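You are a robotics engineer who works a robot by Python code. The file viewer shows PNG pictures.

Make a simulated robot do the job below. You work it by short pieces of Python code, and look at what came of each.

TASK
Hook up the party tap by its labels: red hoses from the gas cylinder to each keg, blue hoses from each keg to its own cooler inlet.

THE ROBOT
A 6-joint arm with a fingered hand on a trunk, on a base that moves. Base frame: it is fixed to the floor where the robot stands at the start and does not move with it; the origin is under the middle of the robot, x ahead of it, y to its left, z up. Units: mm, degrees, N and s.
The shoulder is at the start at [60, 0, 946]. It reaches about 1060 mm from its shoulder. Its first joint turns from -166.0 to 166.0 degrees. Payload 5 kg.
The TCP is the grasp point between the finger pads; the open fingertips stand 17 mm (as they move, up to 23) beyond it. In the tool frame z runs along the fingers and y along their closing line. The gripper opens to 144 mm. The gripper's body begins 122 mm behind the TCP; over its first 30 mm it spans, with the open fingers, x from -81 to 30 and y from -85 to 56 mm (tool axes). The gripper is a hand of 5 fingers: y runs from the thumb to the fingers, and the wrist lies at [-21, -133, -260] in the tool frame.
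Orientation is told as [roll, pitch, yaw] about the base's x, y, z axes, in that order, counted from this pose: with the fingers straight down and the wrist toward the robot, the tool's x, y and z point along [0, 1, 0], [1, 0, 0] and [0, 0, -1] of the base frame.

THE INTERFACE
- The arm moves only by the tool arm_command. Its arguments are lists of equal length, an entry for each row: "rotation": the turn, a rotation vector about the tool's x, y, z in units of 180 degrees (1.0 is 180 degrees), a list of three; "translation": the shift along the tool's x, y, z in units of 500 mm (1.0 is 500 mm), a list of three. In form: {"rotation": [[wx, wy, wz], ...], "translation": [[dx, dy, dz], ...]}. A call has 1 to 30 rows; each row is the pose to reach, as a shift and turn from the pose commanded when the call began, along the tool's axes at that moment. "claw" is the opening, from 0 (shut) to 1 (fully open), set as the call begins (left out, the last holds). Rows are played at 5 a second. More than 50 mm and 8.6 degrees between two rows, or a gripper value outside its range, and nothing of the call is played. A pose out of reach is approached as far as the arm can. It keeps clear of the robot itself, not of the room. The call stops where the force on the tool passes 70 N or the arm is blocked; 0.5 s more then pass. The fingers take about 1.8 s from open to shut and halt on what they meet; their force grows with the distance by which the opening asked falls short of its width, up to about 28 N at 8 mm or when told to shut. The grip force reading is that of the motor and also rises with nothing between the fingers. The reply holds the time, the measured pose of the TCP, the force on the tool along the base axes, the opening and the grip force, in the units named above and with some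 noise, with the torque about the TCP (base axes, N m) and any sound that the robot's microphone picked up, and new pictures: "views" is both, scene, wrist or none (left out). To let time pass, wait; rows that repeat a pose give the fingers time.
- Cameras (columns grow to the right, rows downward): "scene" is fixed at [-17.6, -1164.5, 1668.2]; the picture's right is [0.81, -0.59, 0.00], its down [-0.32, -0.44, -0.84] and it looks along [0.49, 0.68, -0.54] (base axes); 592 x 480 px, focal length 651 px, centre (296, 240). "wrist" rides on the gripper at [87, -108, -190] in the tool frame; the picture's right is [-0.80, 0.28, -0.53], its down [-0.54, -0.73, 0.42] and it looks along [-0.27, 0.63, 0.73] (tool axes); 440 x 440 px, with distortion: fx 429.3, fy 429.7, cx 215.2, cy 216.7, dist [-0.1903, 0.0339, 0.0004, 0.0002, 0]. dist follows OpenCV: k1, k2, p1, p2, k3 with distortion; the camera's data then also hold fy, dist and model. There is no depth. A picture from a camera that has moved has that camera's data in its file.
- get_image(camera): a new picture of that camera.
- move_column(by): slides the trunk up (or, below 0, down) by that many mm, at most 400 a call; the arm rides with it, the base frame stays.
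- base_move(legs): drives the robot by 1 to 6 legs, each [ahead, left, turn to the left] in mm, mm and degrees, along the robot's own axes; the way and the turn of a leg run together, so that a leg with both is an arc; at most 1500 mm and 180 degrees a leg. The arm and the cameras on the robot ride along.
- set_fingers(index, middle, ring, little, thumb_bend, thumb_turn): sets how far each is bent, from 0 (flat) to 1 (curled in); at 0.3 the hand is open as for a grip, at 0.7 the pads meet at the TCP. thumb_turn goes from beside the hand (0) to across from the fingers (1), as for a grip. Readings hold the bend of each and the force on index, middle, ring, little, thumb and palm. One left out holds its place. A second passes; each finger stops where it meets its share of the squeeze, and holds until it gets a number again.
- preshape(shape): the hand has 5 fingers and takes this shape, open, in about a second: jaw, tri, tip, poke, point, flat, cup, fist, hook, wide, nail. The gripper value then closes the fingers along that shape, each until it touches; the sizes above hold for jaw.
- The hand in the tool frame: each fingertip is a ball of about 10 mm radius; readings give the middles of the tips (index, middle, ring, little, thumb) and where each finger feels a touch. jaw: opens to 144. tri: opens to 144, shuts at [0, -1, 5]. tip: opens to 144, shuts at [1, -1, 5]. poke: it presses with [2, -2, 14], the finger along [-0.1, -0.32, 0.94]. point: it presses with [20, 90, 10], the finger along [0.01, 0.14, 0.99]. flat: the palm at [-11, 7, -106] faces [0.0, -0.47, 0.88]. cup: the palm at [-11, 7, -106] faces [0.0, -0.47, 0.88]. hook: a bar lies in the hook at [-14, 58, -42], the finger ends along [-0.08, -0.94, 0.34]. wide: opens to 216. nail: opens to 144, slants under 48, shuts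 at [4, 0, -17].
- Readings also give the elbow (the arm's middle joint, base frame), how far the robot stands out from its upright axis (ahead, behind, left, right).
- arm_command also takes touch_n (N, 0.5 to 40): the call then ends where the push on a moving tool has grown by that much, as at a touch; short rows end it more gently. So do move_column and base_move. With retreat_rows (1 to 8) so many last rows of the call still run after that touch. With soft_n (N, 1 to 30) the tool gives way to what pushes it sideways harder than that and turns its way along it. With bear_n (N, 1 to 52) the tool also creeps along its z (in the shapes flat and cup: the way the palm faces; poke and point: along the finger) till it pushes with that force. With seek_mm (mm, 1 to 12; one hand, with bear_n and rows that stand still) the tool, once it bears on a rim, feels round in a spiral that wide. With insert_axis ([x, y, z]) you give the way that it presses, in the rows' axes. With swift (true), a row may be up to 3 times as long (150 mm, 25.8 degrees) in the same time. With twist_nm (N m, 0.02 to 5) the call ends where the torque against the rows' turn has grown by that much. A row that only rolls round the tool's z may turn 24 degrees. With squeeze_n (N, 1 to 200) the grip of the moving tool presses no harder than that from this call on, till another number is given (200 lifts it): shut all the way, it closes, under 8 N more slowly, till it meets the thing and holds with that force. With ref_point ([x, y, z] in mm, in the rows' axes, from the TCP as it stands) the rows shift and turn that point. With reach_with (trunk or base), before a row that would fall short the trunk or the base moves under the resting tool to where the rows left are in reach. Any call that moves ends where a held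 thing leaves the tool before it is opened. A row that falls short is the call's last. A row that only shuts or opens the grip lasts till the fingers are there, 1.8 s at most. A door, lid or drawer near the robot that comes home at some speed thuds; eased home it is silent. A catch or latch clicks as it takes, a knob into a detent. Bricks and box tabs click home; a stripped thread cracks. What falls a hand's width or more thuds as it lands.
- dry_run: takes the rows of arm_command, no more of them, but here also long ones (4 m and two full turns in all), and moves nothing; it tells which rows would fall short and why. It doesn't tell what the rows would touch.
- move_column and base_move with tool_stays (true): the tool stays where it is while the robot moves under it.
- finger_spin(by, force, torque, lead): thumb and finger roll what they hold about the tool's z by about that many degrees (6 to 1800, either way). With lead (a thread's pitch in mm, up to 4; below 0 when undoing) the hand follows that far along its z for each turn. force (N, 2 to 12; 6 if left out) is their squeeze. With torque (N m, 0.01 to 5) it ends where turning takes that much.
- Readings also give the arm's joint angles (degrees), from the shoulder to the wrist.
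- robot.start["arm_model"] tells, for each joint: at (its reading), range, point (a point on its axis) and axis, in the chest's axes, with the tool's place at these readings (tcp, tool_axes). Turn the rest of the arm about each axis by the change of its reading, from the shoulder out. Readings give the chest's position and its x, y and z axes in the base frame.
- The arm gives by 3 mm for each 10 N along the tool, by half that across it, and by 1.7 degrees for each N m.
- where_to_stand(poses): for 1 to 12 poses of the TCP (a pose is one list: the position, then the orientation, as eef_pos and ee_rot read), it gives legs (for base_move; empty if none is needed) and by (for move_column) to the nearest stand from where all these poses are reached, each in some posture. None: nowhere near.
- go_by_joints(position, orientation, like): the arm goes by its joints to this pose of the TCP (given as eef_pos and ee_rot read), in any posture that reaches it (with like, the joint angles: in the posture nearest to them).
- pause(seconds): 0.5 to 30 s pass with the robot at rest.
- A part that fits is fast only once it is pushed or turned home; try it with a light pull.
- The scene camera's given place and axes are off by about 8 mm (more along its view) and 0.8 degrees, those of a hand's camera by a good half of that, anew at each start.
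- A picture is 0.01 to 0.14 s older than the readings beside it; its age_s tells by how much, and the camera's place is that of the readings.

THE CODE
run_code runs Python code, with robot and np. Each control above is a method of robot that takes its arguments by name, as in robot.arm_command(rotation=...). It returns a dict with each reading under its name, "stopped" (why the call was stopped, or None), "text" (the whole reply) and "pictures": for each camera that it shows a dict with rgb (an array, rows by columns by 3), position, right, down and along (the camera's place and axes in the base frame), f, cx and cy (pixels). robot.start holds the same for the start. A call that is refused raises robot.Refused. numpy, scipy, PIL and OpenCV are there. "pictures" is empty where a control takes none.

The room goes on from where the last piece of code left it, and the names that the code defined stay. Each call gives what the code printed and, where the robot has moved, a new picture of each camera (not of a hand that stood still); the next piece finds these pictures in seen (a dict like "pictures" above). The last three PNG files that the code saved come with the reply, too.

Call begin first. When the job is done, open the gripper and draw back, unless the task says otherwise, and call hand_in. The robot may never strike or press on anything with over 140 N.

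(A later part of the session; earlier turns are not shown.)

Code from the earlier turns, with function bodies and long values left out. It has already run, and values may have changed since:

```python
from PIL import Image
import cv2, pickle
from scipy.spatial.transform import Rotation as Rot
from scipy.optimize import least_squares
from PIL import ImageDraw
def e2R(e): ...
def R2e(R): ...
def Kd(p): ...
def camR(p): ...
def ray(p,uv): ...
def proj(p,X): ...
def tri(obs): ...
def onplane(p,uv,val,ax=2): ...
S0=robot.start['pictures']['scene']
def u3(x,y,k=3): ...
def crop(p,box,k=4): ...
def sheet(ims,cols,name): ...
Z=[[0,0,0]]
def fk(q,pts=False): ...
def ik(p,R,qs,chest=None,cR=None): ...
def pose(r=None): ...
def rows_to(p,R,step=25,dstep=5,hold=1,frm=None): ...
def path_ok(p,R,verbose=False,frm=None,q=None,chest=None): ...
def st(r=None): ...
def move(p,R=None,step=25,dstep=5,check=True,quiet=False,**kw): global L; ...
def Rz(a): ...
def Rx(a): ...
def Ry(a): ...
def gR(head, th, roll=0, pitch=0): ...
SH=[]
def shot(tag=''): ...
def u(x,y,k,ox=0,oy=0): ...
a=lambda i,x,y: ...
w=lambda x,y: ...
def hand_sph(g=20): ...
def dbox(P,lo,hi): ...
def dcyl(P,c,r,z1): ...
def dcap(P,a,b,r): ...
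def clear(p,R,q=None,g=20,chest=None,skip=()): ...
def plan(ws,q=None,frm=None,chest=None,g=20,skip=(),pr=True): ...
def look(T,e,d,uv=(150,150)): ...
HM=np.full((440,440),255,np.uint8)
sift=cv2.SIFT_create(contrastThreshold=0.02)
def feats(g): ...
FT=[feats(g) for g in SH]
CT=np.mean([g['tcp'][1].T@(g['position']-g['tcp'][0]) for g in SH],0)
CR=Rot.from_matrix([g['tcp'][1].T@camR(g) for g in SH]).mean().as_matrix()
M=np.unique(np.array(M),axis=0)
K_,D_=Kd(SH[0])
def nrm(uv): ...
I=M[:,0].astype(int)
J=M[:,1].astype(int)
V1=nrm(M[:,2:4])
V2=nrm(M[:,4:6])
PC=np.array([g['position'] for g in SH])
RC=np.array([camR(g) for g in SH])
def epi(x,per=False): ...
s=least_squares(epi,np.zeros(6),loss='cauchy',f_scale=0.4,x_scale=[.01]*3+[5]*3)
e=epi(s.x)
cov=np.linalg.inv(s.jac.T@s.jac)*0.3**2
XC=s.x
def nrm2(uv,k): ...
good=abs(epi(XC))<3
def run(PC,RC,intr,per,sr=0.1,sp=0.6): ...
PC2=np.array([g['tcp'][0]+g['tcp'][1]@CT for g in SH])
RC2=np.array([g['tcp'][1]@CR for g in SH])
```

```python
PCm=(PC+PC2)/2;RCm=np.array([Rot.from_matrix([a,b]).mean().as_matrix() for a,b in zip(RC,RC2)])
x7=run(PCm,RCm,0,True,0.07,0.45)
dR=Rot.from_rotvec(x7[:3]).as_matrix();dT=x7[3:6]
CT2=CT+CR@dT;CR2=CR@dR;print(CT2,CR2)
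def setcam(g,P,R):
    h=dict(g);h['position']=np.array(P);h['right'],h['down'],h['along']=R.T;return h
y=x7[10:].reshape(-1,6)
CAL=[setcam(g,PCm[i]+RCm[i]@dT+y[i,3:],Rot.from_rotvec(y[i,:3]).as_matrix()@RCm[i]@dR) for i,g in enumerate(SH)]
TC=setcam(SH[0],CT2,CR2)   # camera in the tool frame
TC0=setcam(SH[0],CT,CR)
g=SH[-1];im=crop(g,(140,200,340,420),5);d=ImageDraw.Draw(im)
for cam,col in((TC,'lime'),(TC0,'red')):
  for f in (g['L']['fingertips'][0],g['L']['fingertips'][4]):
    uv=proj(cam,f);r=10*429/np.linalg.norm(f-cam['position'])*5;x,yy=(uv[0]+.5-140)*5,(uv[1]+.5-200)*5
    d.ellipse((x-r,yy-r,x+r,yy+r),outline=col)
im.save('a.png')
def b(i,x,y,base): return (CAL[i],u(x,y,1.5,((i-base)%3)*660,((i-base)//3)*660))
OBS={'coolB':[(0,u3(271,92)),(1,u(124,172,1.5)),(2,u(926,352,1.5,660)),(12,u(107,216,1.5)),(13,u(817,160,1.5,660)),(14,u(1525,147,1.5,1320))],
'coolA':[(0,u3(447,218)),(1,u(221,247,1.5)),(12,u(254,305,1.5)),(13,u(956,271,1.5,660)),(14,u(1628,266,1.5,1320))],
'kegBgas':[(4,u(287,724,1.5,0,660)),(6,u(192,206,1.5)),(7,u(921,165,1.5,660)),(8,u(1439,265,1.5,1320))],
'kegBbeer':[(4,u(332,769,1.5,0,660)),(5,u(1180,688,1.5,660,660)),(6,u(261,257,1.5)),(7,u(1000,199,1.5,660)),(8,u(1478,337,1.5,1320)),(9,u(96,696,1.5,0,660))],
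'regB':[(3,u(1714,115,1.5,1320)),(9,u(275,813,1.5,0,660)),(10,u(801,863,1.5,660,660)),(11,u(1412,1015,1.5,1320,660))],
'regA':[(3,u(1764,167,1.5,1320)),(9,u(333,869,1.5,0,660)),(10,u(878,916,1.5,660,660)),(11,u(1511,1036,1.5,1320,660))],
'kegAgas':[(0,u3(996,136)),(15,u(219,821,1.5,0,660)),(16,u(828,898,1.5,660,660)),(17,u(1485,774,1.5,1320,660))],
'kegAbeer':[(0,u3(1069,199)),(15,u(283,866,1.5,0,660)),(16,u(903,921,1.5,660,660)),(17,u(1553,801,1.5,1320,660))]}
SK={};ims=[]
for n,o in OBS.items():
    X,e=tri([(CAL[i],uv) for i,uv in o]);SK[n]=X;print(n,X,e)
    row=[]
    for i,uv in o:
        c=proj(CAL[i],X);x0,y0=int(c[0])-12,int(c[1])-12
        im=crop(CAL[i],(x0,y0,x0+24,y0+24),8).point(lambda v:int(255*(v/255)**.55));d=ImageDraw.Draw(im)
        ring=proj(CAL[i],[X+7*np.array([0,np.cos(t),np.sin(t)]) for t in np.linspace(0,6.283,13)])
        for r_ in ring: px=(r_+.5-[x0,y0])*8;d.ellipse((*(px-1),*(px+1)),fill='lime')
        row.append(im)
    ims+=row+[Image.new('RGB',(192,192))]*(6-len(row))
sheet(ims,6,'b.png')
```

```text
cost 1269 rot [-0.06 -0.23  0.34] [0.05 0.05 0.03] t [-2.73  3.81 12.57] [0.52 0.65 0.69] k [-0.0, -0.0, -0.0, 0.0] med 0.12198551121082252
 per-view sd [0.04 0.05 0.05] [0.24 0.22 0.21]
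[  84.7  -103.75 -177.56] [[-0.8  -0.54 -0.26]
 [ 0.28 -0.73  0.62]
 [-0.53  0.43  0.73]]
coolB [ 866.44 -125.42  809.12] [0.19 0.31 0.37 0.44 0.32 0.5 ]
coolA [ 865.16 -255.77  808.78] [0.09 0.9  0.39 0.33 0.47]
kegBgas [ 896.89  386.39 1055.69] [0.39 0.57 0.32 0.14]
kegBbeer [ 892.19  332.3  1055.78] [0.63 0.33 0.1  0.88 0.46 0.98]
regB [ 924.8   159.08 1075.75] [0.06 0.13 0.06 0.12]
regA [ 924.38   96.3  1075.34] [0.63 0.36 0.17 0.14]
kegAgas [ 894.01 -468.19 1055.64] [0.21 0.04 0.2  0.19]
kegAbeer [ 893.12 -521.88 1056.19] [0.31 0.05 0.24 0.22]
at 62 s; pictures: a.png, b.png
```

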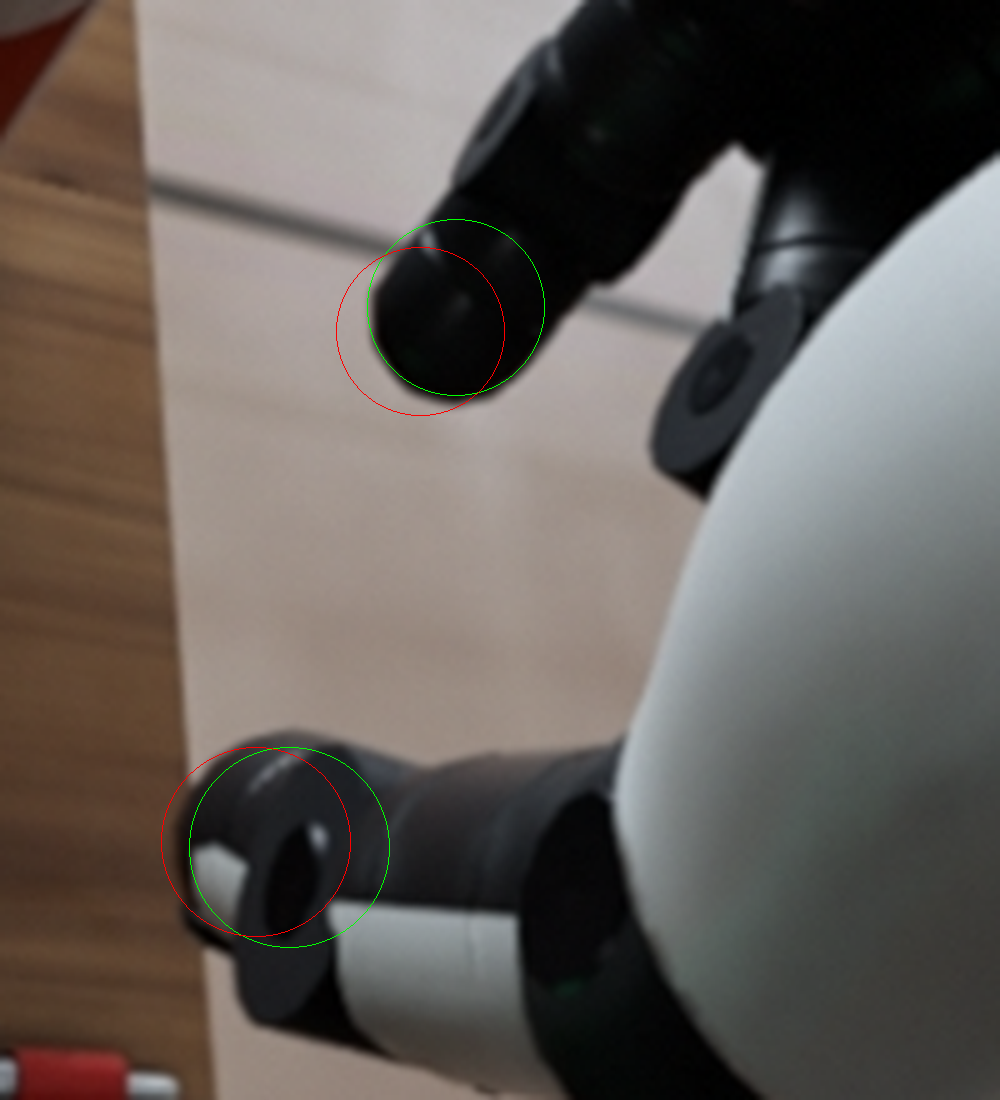

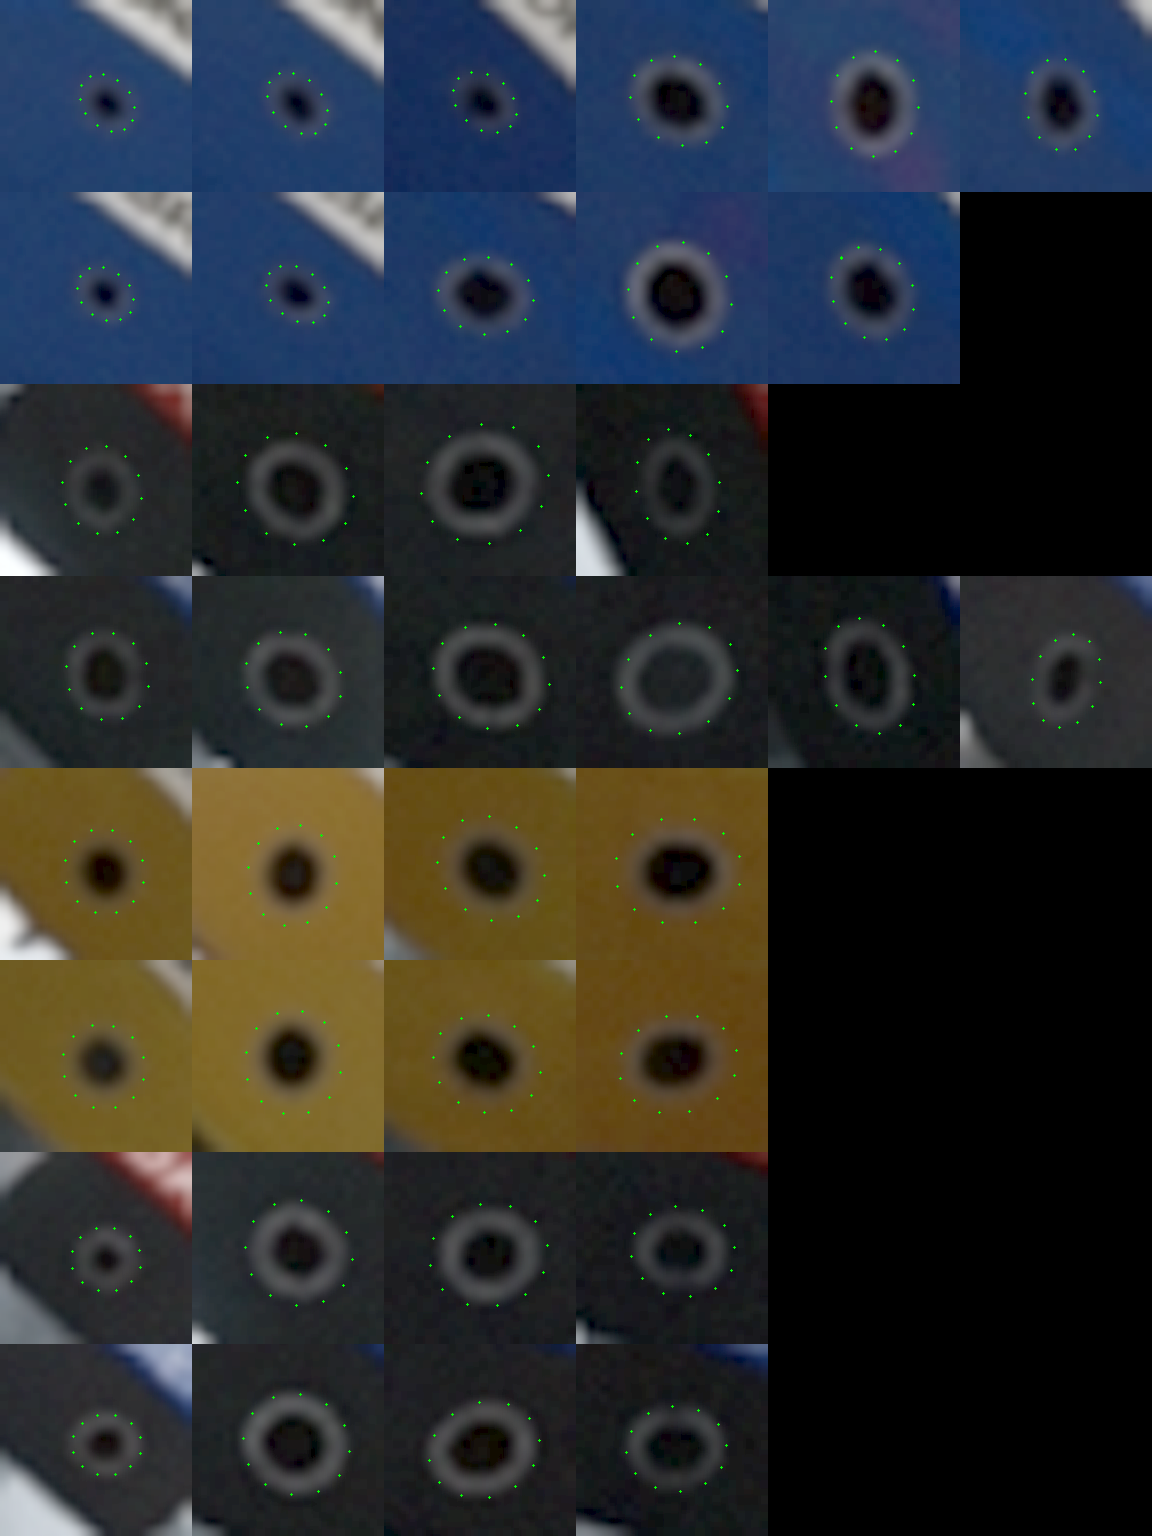

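```python
def A1(i,x,y): return (CAL[i],u(x,y,1.5,((i-1)%3)*660,((i-1)//3)*660))
def A2(i,x,y): return b(i,x,y,6)
def A3(i,x,y): return b(i,x,y,12)
def A0(x,y): return (CAL[0],u3(x,y))
PTS={}
for n,o in [('screw',[A1(1,17,92),A1(2,815,244),A1(3,1602,381),A1(4,365,1114),A2(9,158,1166),A3(13,692,107)]),('spoutB',[A1(1,164,61),A1(2,1014,273),A3(12,225,15)]),('spoutA',[A1(1,291,160),A0(565,30),A3(12,418,158),A3(14,1764,88)]),
 ('L2',[A1(4,48,1134),A1(5,875,1051)]),('L4',[A1(4,23,1009),A1(5,841,922)]),('R4',[A3(15,108,1241),A3(17,1476,1139),A1(1,393,490)]),('R3',[A0(702,709),A3(15,41,1306),A3(17,1440,1210)]),
 ('coolcornerL',[A1(1,68,172),A1(2,864,337),A3(13,735,180)]),('coolcornerR',[A1(1,243,305),A1(2,1022,491),A0(488,327),A3(12,275,381)]),
 ('gauge1',[A2(9,330,753),A2(10,850,792),A2(11,1440,922)]),('gauge2',[A2(9,388,807),A2(10,929,846),A2(11,1540,946)])]:
    PTS[n],e=tri(o);print(n,PTS[n],e)
sp={'coolB':(1016,734),'coolA':(1117,807),'kegAgas':(1396,632),'kegAbeer':(1462,665),'regB':(875,313),'regA':(917,332),'R4':(1334,1149),'R3':(1220,1171),'L2':(549,662),'L4':(570,596),'screw':(949,684),'gauge1':(884,241),'gauge2':(927,262)}
X=np.array([{**SK,**PTS}[n] for n in sp]);U=np.array([u3(*v) for v in sp.values()])
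def sc(x): return setcam(S0,S0['position']+x[3:6],camR(S0)@Rot.from_rotvec(x[:3]).as_matrix())
s=least_squares(lambda x:np.r_[(proj(sc(x),X)-U).ravel()/.5,x[:3]/.015,x[3:]/15],np.zeros(6),loss='soft_l1',x_scale=[.01]*3+[5]*3)
SC=sc(s.x);print(np.degrees(s.x[:3]),s.x[3:]);print(dict(zip(sp,np.round(proj(SC,X)-U,1).tolist())))
sheet([crop(CAL[5],(50,160,200,310),6),crop(CAL[17],(40,290,190,440),6)],2,'a.png')
```

```text
screw [934.88  56.02 747.02] [4.68 0.43 1.45 1.95 1.54 0.4 ]
spoutB [ 802.65 -126.35  996.61] [1.16 0.75 1.54]
spoutA [ 805.71 -257.11  994.08] [0.85 0.38 0.37 0.9 ]
L2 [649.82 298.35 747.47] [0.41 0.41]
L4 [724.7  400.56 746.64] [0.14 0.14]
R4 [ 774.41 -573.86  757.17] [0.51 1.21 1.18]
R3 [ 701.99 -544.88  751.11] [0.51 0.72 1.02]
coolcornerL [873.13 -65.39 751.05] [1.61 2.2  0.79]
coolcornerR [ 872.09 -316.74  747.97] [1.49 1.51 1.43 1.41]
gauge1 [ 936.1   157.83 1133.48] [0.75 0.55 0.39]
gauge2 [ 936.08   96.61 1133.72] [1.3  0.53 0.89]
[ 0.43 -0.2  -0.15] [10.11 -2.24  8.76]
{'coolB': [0.1, 0.0], 'coolA': [1.0, 0.5], 'kegAgas': [0.4, -0.1], 'kegAbeer': [-0.0, 0.3], 'regB': [-0.4, -1.2], 'regA': [-0.2, -0.2], 'R4': [-0.8, -1.6], 'R3': [-0.2, 0.1], 'L2': [0.0, 0.5], 'L4': [-0.2, 1.0], 'screw': [-0.2, -0.9], 'gauge1': [0.4, 0.4], 'gauge2': [0.3, -0.2]}
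at 62 s; pictures: a.png
```

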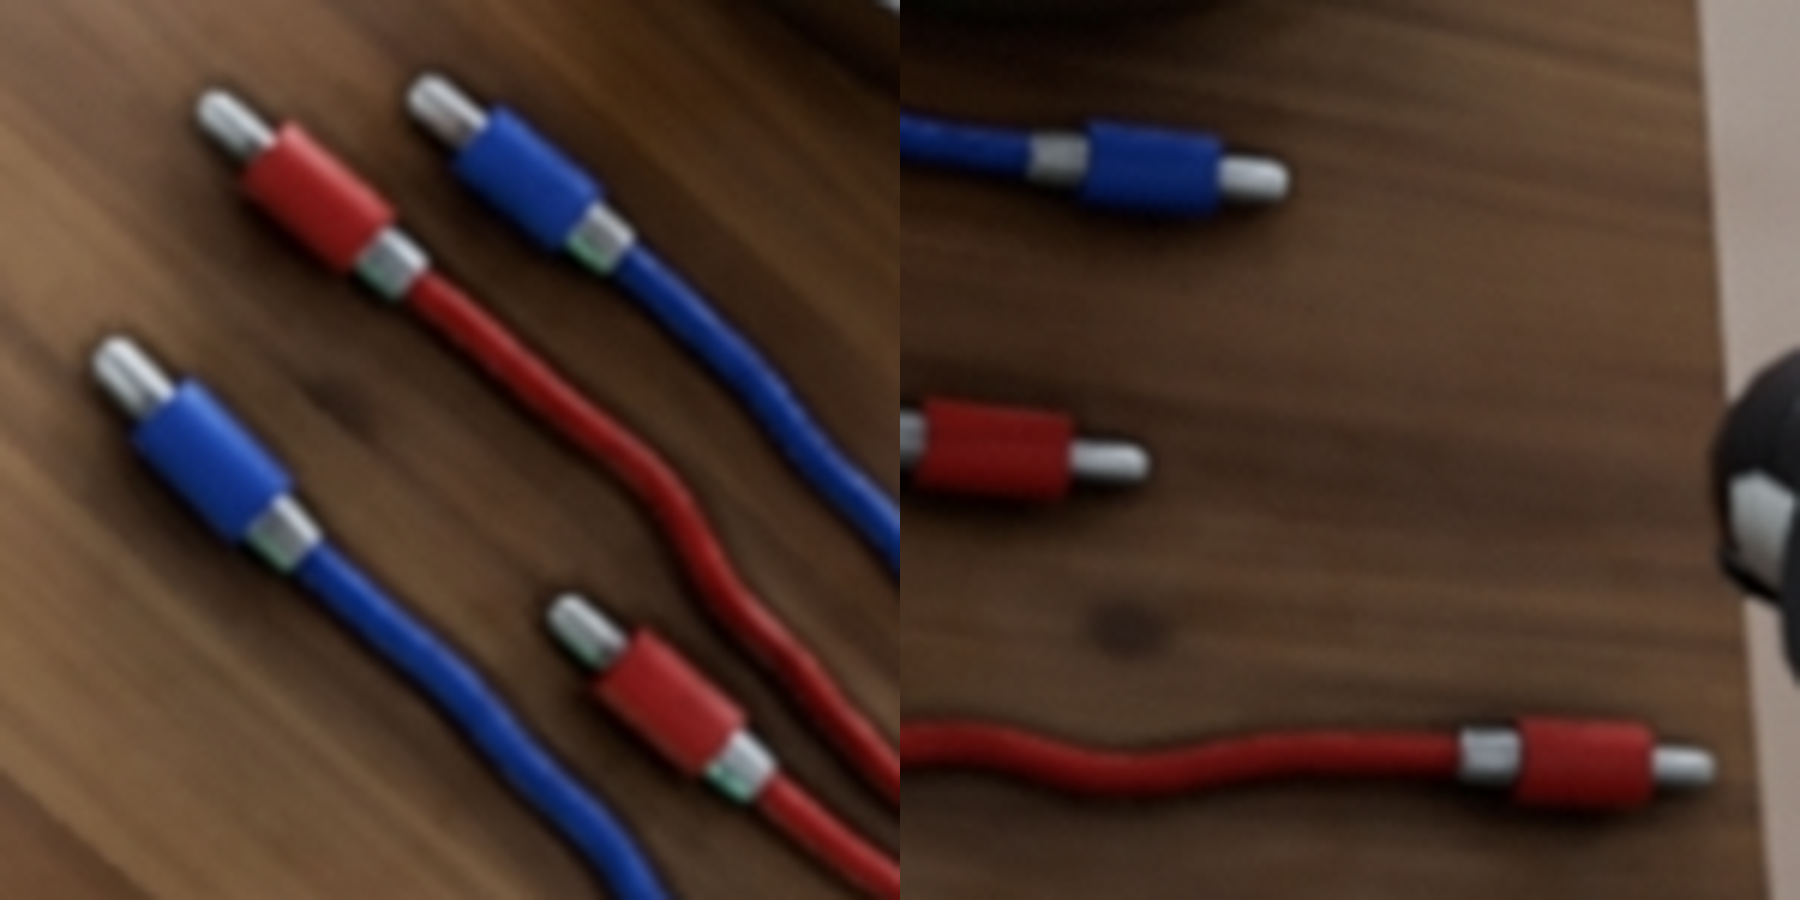

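```python
def pz(cam,x,y,ox,oy,k=6,z=748,sx=0): return onplane(cam,((x-sx+.5)/k-.5+ox,(y+.5)/k-.5+oy),z)
for n,pts in [('L1',[(103,345),(165,408),(264,514),(305,558),(137,435),(193,380)]),('L2',[(556,602),(620,660),(724,752),(765,790),(597,688),(645,630)]),('L3',[(203,96),(266,150),(373,243),(416,284),(243,180),(291,122)]),('L4',[(415,82),(478,133),(580,220),(622,255),(455,160),(502,107)])]:
    P=np.array([pz(CAL[5],*p,50,160) for p in pts]);print(n,P[:4,:2].ravel(),np.linalg.norm(np.diff(P,axis=0),axis=1))
for n,pts in [('R4',[(1290,182),(1220,176),(1086,162),(1030,157),(1150,127),(1145,213)]),('R2',[(1716,766),(1652,763),(1519,758),(1461,755),(1585,718),(1585,805)])]:
    P=np.array([pz(CAL[17],*p,40,290,sx=900) for p in pts]);print(n,P[:4,:2].ravel(),np.linalg.norm(np.diff(P,axis=0),axis=1))
def ortho(cam,xr,yr,z=746,k=1.2,grid=50,rgb=None):
    xs=np.arange(xr[1],xr[0],-1/k);ys=np.arange(yr[1],yr[0],-1/k)
    G=np.stack(np.meshgrid(xs,ys,indexing='ij'),-1).reshape(-1,2);P=np.c_[G,np.full(len(G),z)]
    Xc=(P-cam['position'])@camR(cam);K,D=Kd(cam);n=Xc[:,:2]/Xc[:,2:];r2=(n**2).sum(1,keepdims=True)
    uv=n*(1+D[0]*r2+D[1]*r2*r2)*[K[0,0],K[1,1]]+K[:2,2];uv[(Xc[:,2]<1)|(r2[:,0]>1)]=-99
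    uv=uv.reshape(len(xs),len(ys),2).astype(np.float32)
    im=Image.fromarray(cv2.remap(cam['rgb'] if rgb is None else rgb,uv[...,0],uv[...,1],cv2.INTER_CUBIC));d=ImageDraw.Draw(im)
    if grid:
      for x in range(int(np.ceil(xr[0]/grid))*grid,int(xr[1]),grid):
        d.text((2,(xr[1]-x)*k),str(x),fill='yellow')
        for y in range(int(np.ceil(yr[0]/grid))*grid,int(yr[1]),grid):
            c=((yr[1]-y)*k,(xr[1]-x)*k);d.ellipse((c[0]-1,c[1]-1,c[0]+1,c[1]+1),fill='yellow')
      for y in range(int(np.ceil(yr[0]/grid))*grid,int(yr[1]),grid): d.text(((yr[1]-y)*k,2),str(y),fill='yellow')
    return im
ortho(SC,(400,1050),(-820,620),k=1.3,rgb=seen['scene']['rgb']).save('a.png')
```

```text
L1 [624.24 413.13 622.85 393.98 619.54 362.59 618.1  349.55] [19.2  31.56 13.12 45.1  17.93]
L2 [648.98 300.08 648.5  280.29 648.01 248.02 647.45 234.89] [19.79 32.28 13.14 46.34 18.35]
L3 [684.39 435.98 684.92 417.17 685.51 384.9  685.04 371.32] [18.82 32.27 13.59 45.81 18.87]
L4 [723.72 403.44 724.94 384.42 726.   352.68 726.59 339.65] [19.06 31.75 13.05 45.76 18.97]
R4 [ 779.9  -578.05  778.31 -560.43  775.86 -527.66  774.58 -514.33] [17.69 32.86 13.4  31.3  22.95]
R2 [ 644.32 -682.38  644.28 -666.02  643.68 -633.17  643.52 -619.31] [16.36 32.85 13.86 32.29 20.19]
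at 62 s; pictures: a.png
```

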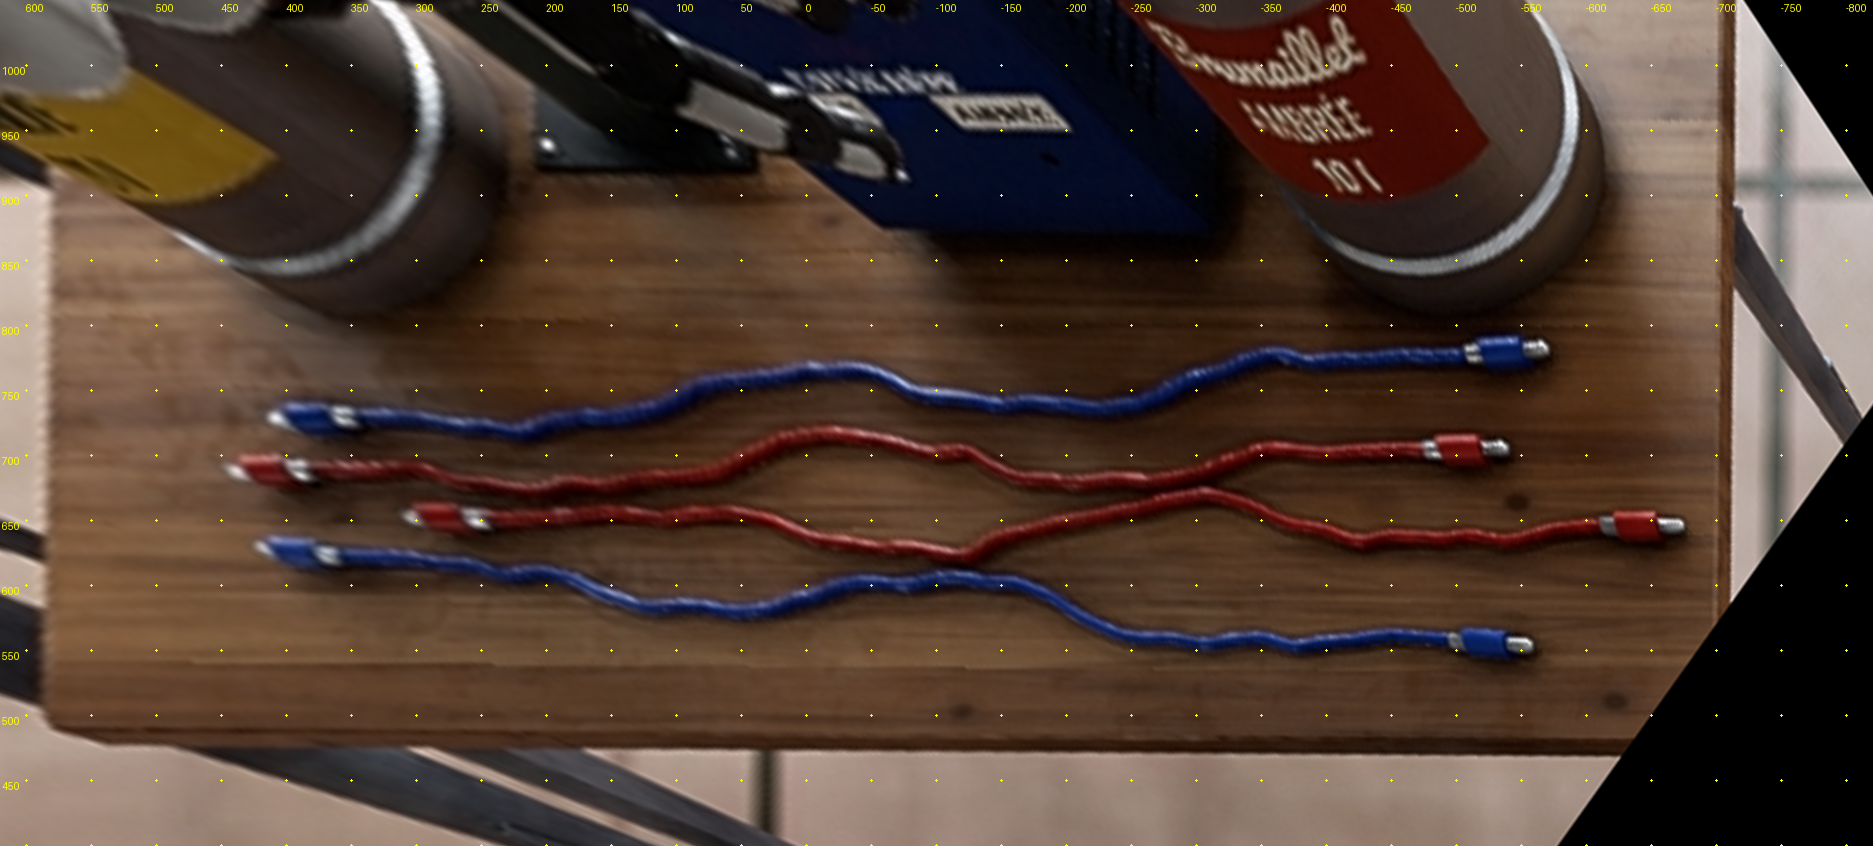

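```python
TZ=738.5
KBc=(921,357);KAc=(920,-495.5)
OB={'table':lambda P:dbox(P,(478,-712,700),(1300,585,TZ)),'cooler':lambda P:dbox(P,(866,-320,700),(1200,-62,1078)),
 'tapB':lambda P:np.minimum(np.minimum(dcap(P,(804,-126,998),(830,-126,1040),10),dcap(P,(835,-126,1040),(835,-126,1132),12)),dcap(P,(830,-126,1040),(866,-126,1040),12)),
 'tapA':lambda P:np.minimum(np.minimum(dcap(P,(804,-256,998),(830,-256,1040),10),dcap(P,(835,-256,1040),(835,-256,1132),12)),dcap(P,(830,-256,1040),(866,-256,1040),12)),
 'kegB':lambda P:dcyl(P,KBc,118,1018),'cplB':lambda P:dbox(P,(893,308,1036),(950,410,1097)),
 'kegA':lambda P:dcyl(P,KAc,118,1018),'cplA':lambda P:dbox(P,(893,-546,1036),(950,-444,1097)),
 'cyl':lambda P:dcyl(P,(990,127),56,1170),'reg':lambda P:dbox(P,(924,70,1055),(980,186,1160))}
def circ(c,r,z): t=np.linspace(0,2*np.pi,60);return np.c_[c[0]+r*np.cos(t),c[1]+r*np.sin(t),np.full(60,z)]
def boxl(lo,hi):
    x0,y0,z0=lo;x1,y1,z1=hi
    return np.array([(x0,y0,z0),(x0,y1,z0),(x0,y1,z1),(x0,y0,z1),(x0,y0,z0),(x1,y0,z0),(x1,y0,z1),(x0,y0,z1),(x0,y1,z1),(x1,y1,z1),(x1,y0,z1)])
def over(cam,lines,box=None,k=3,sph=None,col='lime'):
    box=box or (0,0,cam['rgb'].shape[1],cam['rgb'].shape[0]);im=crop(cam,box,k);d=ImageDraw.Draw(im)
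    for l in lines:
        l=np.array(l,float)
        Xc=(l-cam['position'])@camR(cam)
        if (Xc[:,2]<10).any() or (np.abs(Xc[:,:2]/Xc[:,2:])>1.2).any(): continue
        uv=(proj(cam,l)+.5-box[:2])*k;d.line([tuple(x) for x in uv],fill=col)
    if sph is not None:
        for s_ in sph:
            uv=(proj(cam,s_[:3])+.5-box[:2])*k;r=s_[3]*cam['f']/np.linalg.norm(s_[:3]-cam['position'])*k;d.ellipse((*(uv-r),*(uv+r)),outline='yellow')
    return im
LN=[circ(KBc,118,1018),circ(KAc,118,1018),circ(KAc,118,740),boxl((866,-320,750),(1200,-62,1078)),boxl((893,308,1036),(950,410,1097)),boxl((893,-546,1036),(950,-444,1097)),boxl((924,70,1055),(980,186,1160))]+[[(804,y,998),(830,y,1040),(835,y,1132)] for y in(-126,-256)]
def scn(r=None):
    h=dict(SC);h['rgb']=(r or robot.get_image(camera='scene'))['pictures']['scene']['rgb'];return h
S=scn();p,R=pose();H=hand_sph(32);H[:,:3]=H[:,:3]@R.T+p
over(S,LN,(190,50,592,400),4,H).save('a.png')
sheet([over(CAL[6],LN,k=2),over(CAL[12],LN,k=2)],2,'b.png')
```

```text
at 62 s; pictures: a.png, b.png
```

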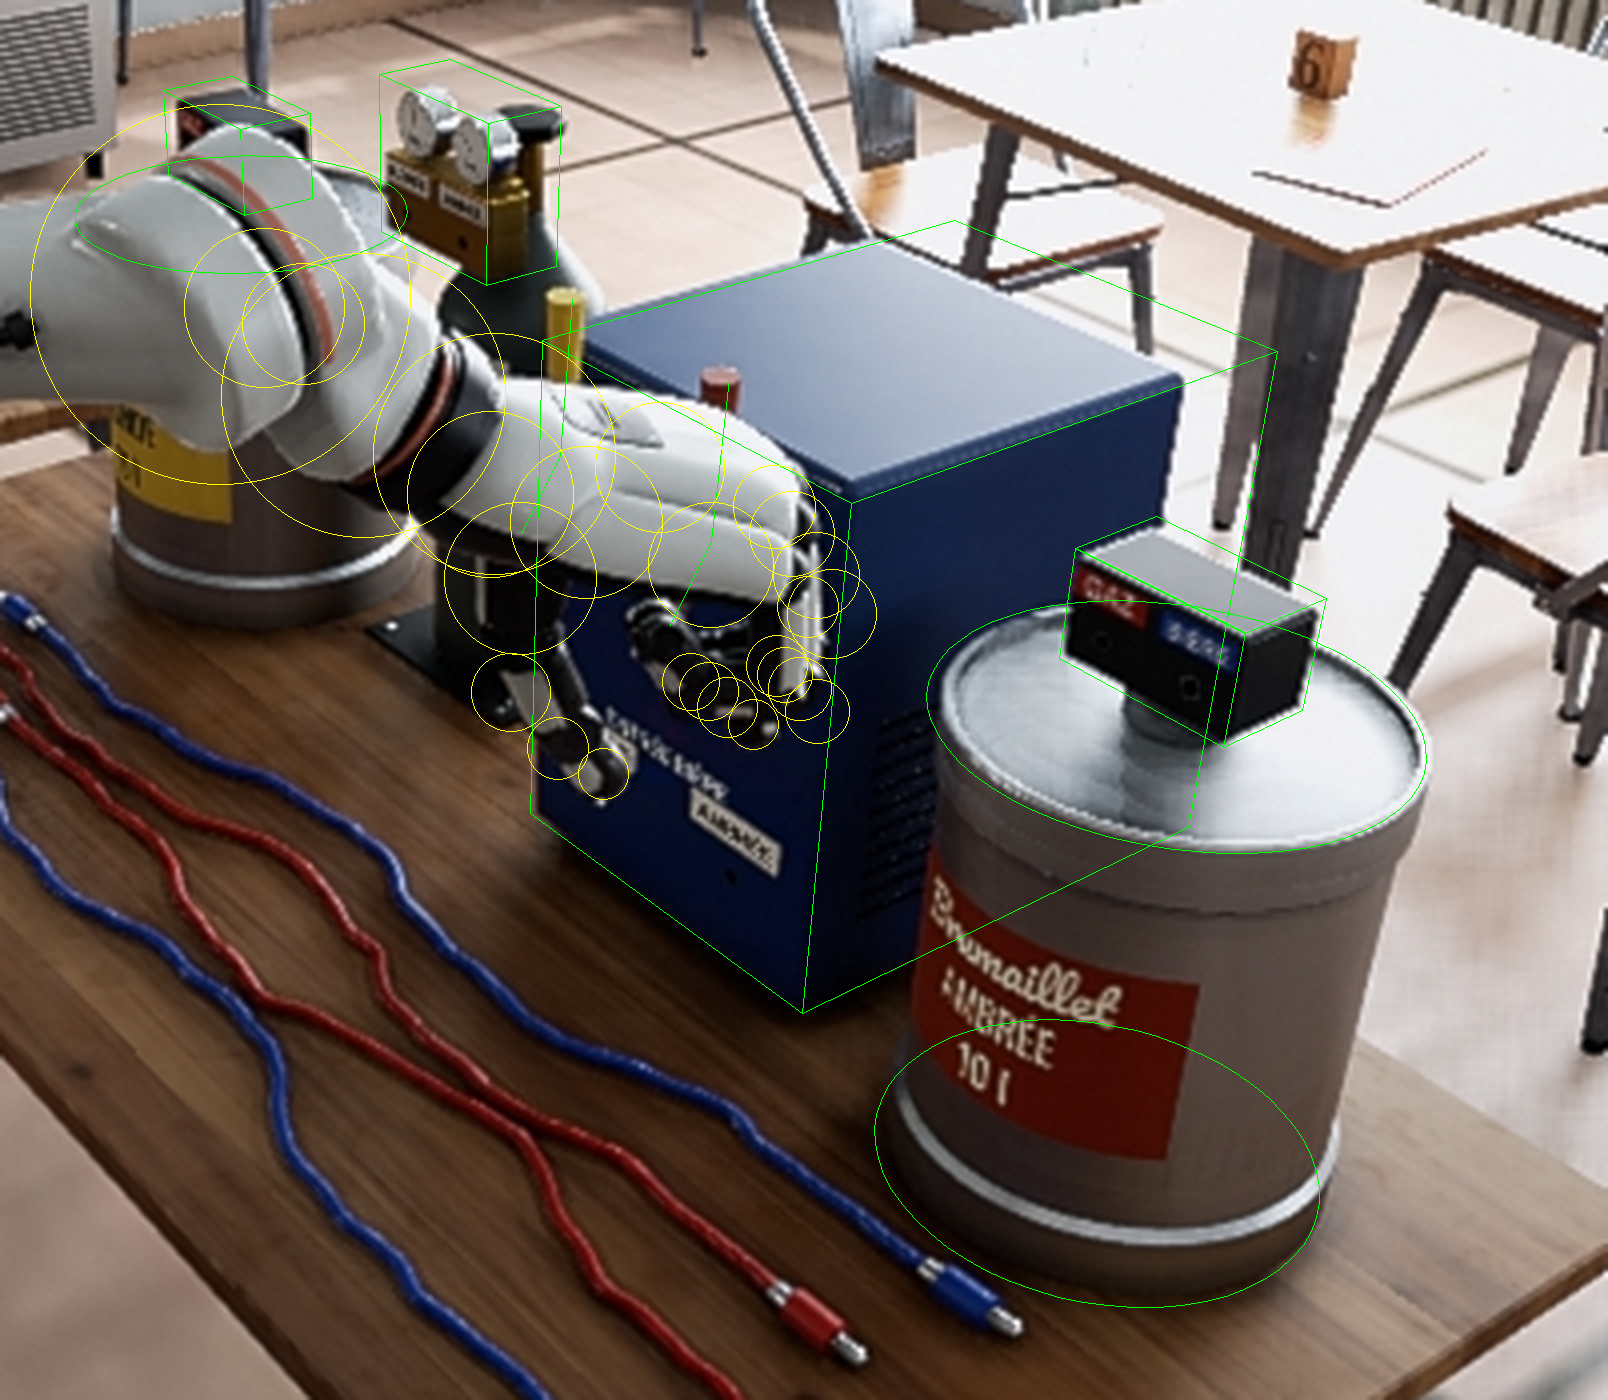

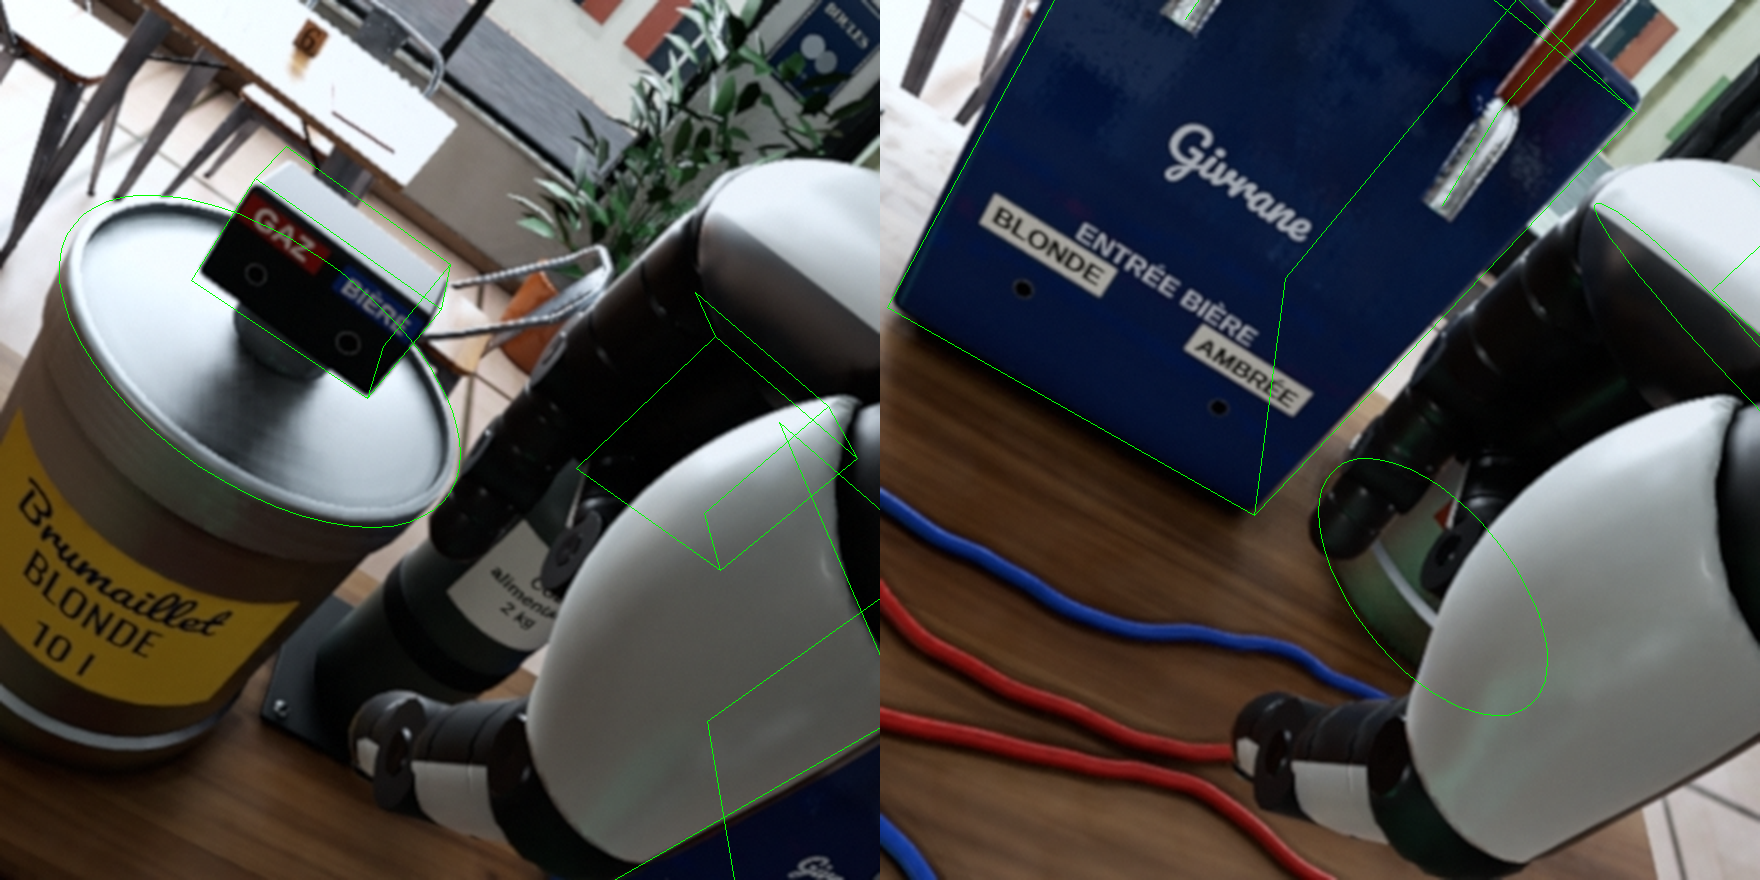

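```python
TH=30;GP=np.array([0.5,0,5.])
def gp(c,head,roll=0,th=None,pitch=0):
    R=gR(head,TH if th is None else th,roll,pitch);return np.array(c,float)-R@GP,R
def hv(h): return np.array([np.cos(np.radians(h)),np.sin(np.radians(h)),0])
HD={'coolB':-.6,'coolA':-.6,'kegBgas':-5,'kegBbeer':-5,'regB':-.4,'regA':-.4,'kegAgas':-1,'kegAbeer':-1}
def ins(n,back,roll=0): return gp(SK[n]-hv(HD[n])*(20+back),HD[n],roll)
def ik_all(p,R,chest):
    out=[]
    az=-np.degrees(np.arctan2(p[1]-chest[1],p[0]-chest[0]-60))
    for q5 in(-90,0,90):
        for q6 in(60,-60):
            for q7 in(-100,100):
                q,e=ik(p,R,[az,30,0,80,q5,q6,q7],np.array(chest))
                if e<.5 and not any(abs(q-o).max()<1 for o in out): out.append(q)
    return out
c4=np.array([725.6,364.5,748.5])
for ch in [(100,0,946),(100,150,946),(100,300,946),(100,450,946),(100,300,1050),(100,450,1050),(100,550,1050)]:
    print(ch)
    for n,pr in [('pick',gp(c4,92)),('ins',ins('kegBbeer',0)),('gas',ins('kegBgas',0)),('regB',ins('regB',0))]:
        print('  ',n,[np.round(q).tolist() for q in ik_all(*pr,ch) if q[5]>0])
print(clear(*gp(c4,92)),clear(*ins('kegBbeer',0)))
for uv in [(112,680),(365,1045),(420,1140)]: print(onplane(SC,u3(*uv),0))
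print(onplane(SC,u3(255,560),738),onplane(SC,u3(650,465),738))
```

```text
(100, 0, 946)
   pick [[-25.0, 25.0, 0.0, 114.0, 119.0, 10.0, -88.0]]
   ins []
   gas []
   regB [[-26.0, 42.0, 0.0, 38.0, -83.0, 113.0, 85.0]]
(100, 150, 946)
   pick [[-8.0, 20.0, 0.0, 122.0, 96.0, 24.0, -85.0]]
   ins [[-30.0, 40.0, 0.0, 44.0, -86.0, 117.0, 91.0]]
   gas [[-34.0, 56.0, 0.0, 17.0, -98.0, 134.0, 75.0]]
   regB [[-14.0, 28.0, 0.0, 59.0, -72.0, 93.0, 91.0]]
(100, 300, 946)
   pick [[12.0, 21.0, 0.0, 121.0, 75.0, 38.0, -87.0]]
   ins [[-17.0, 26.0, 0.0, 66.0, -75.0, 97.0, 98.0]]
   gas [[-22.0, 31.0, 0.0, 59.0, -78.0, 103.0, 96.0]]
   regB [[1.0, 25.0, 0.0, 64.0, -63.0, 79.0, 86.0]]
(100, 450, 946)
   pick [[29.0, 27.0, 0.0, 111.0, 57.0, 51.0, -88.0]]
   ins [[-3.0, 21.0, 0.0, 73.0, -68.0, 82.0, 95.0]]
   gas [[-8.0, 23.0, 0.0, 71.0, -70.0, 87.0, 96.0]]
   regB [[15.0, 29.0, 0.0, 58.0, -53.0, 70.0, 75.0]]
(100, 300, 1050)
   pick [[12.0, 35.0, 0.0, 120.0, 95.0, 39.0, -110.0]]
   ins [[-17.0, 27.0, 0.0, 79.0, -73.0, 84.0, 113.0]]
   gas [[-22.0, 31.0, 0.0, 73.0, -74.0, 90.0, 113.0]]
   regB [[1.0, 25.0, 0.0, 78.0, -64.0, 66.0, 102.0]]
(100, 450, 1050)
   pick [[29.0, 39.0, 0.0, 109.0, 70.0, 48.0, -104.0]]
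   ins [[-3.0, 22.0, 0.0, 85.0, -68.0, 70.0, 110.0]]
   gas [[-8.0, 24.0, 0.0, 83.0, -70.0, 75.0, 112.0]]
   regB [[15.0, 29.0, 0.0, 73.0, -55.0, 56.0, 91.0]]
(100, 550, 1050)
   pick [[38.0, 45.0, 0.0, 98.0, 55.0, 55.0, -100.0]]
   ins [[7.0, 23.0, 0.0, 84.0, -64.0, 61.0, 105.0]]
   gas [[2.0, 23.0, 0.0, 84.0, -67.0, 66.0, 108.0]]
   regB [[23.0, 35.0, 0.0, 63.0, -48.0, 53.0, 79.0]]
[(np.float64(0.2), 'table', 0), (np.float64(7.3), 'kegB', 3), (np.float64(181.5), 'cyl', 15), (np.float64(208.3), 'cplB', 19), (np.float64(265.8), 'reg', 21), (np.float64(314.1), 'cooler', 18), (np.float64(322.4), 'tapB', 23), (np.float64(437.4), 'tapA', 23), (np.float64(594.5), 'kegA', 23), (np.float64(657.7), 'cplA', 23)] [(np.float64(9.9), 'cplB', 4), (np.float64(28.0), 'kegB', 0), (np.float64(110.3), 'reg', 2), (np.float64(141.6), 'cyl', 2), (np.float64(307.5), 'table', 0), (np.float64(335.2), 'cooler', 3), (np.float64(380.2), 'tapB', 3), (np.float64(510.2), 'tapA', 3), (np.float64(658.6), 'kegA', 2), (np.float64(713.8), 'cplA', 3)]
[ 561.69 1850.19    0.  ]
[546.19 753.75   0.  ]
[532.69 555.4    0.  ]
[505.94 679.52 738.  ] [954.68 645.1  738.  ]
at 62 s; pictures: none, as the robot has not moved
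```

```python
ws=[((520,-150,1080),e2R((0,-5,0)))]
plan(ws)
move(*ws[0],step=35)
L=robot.base_move(legs=[[0,330,0],[95,0,0]]);st();print(L['robot x, y, heading'],L['chest position'],L['stands out'])
```

```text
[ 520. -150. 1080.] [ 0. -5.  0.] err 0.0 jump 9 m5 62 [ 29. -16.   0. 107.   7.  62. -55.] (np.float64(222.3), 'kegA', 1)
t 65.8 pos [516.6, -148.5, 1078.5] rot [-0.2, -4.9, 0.1] F [0.0, 1.1, 0.0] op 39.7 ff [0.0, 0.0, 0.0, 0.0, 0.0, 0.0] q [29.3, -16.8, 0.0, 108.1, 7.4, 62.2, -54.7]   []
t 69.0 pos [611.1, 183.4, 1078.4] rot [-0.3, -5.0, -0.3] F [0.8, 0.0, -0.3] op 39.7 ff [0.1, 0.1, 0.1, 0.0, 0.0, 0.1] q [29.3, -16.8, 0.0, 108.1, 7.3, 62.2, -54.7]   []
[96.4, 335.2, -0.6] [93.0, 334.5, 947.1] [581.0, 319.0, 319.0, 319.0]
at 69 s; pictures: scene, wrist
```

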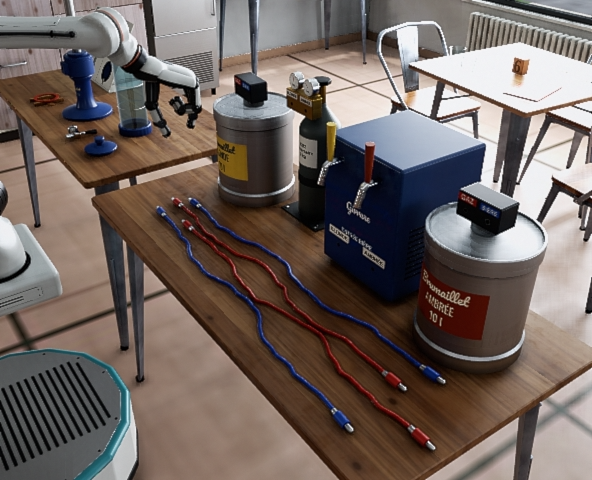

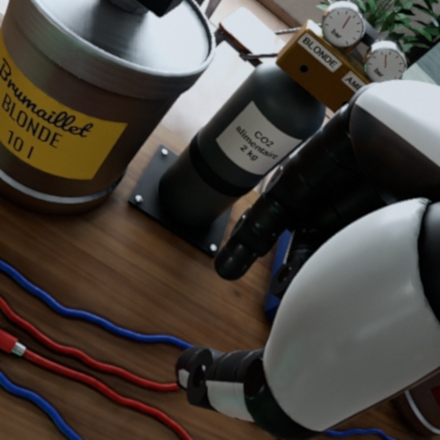

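```python
def wshot():
    g=robot.get_image(camera='wrist')['pictures']['wrist'];p,R=pose()
    Rm=Rot.from_matrix([camR(g),R@CR]).mean().as_matrix();Pm=(g['position']+p+R@CT)/2
    h=setcam(g,Pm+Rm@dT,Rm@dR);Rt=Rm@CR.T;h['tcp']=(Pm-Rt@CT,Rt);h['L']={k:v for k,v in L.items() if k not in('pictures','text')}
    return h
def ring(X,head,r=6.5):
    a=hv(head);n=np.array([-a[1],a[0],0]);return [X+r*(n*np.cos(t)+np.array([0,0,1])*np.sin(t)) for t in np.linspace(0,6.283,25)]
def basis(a):
    a=a/np.linalg.norm(a);e1=np.cross(a,[0.1,0.2,1]);e1/=np.linalg.norm(e1);return a,e1,np.cross(a,e1)
PARTS=[(16,33,4.4),(-16,16,9.3),(-29,-16,6.2)]
def plug_lines(cam,c,a):
    a,e1,e2=basis(np.array(a,float));out=[];t=np.linspace(0,6.283,33)[:,None]
    for s0,s1,r in PARTS:
        P=np.concatenate([c+a*s+r*(e1*np.cos(t)+e2*np.sin(t)) for s in(s0,s1)])
        uv=proj(cam,P).astype(np.float32);h=cv2.convexHull(uv,returnPoints=False)[:,0];out.append(P[np.r_[h,h[0]]])
    return out
def around(cam,X,w=50):
    c=proj(cam,X);return (int(c[0])-w,int(c[1])-w,int(c[0])+w,int(c[1])+w)
g=wshot()
i1=over(g,[ring(SK['regB'],0)],around(g,SK['regB'],40),8)
ws=[gp((660,330,900),92),gp(c4+[-8,0,70],92)]
plan(ws)
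L=robot.arm_command(rotation=Z,translation=Z,claw=0.22)
for w_ in ws: move(*w_)
g=wshot();G1=g
sheet([i1,over(g,plug_lines(g,c4+[0,3.5,0],hv(92)),around(g,c4,60),7)],2,'a.png')
```

```text
[660.1  327.07 904.08] [30.  0.  2.] err 0.0 jump 6 m5 55 [ 23.   0.   0. 121.  43.  55. -66.] (np.float64(79.0), 'kegB', 3)
[717.7  361.57 822.58] [30.  0.  2.] err 0.0 jump 4 m5 43 [ 16.  14.   0. 118.  58.  43. -73.] (np.float64(15.2), 'kegB', 3)
t 72.5 pos [659.9, 328.7, 901.7] rot [29.8, 0.0, 2.0] F [0.0, 0.6, 0.1] op 29.7 ff [0.0, 0.0, 0.1, 0.1, 0.1, 0.1] q [22.6, 0.0, 0.0, 121.5, 43.0, 54.6, -66.2]   []
t 74.7 pos [716.9, 361.6, 824.6] rot [30.3, -0.1, 2.1] F [-0.5, -0.2, 0.6] op 29.7 ff [0.0, 0.0, 0.0, 0.0, 0.0, 0.0] q [16.1, 13.1, 0.0, 118.3, 57.4, 44.1, -73.0]   []
at 75 s; pictures: scene, wrist, a.png
```

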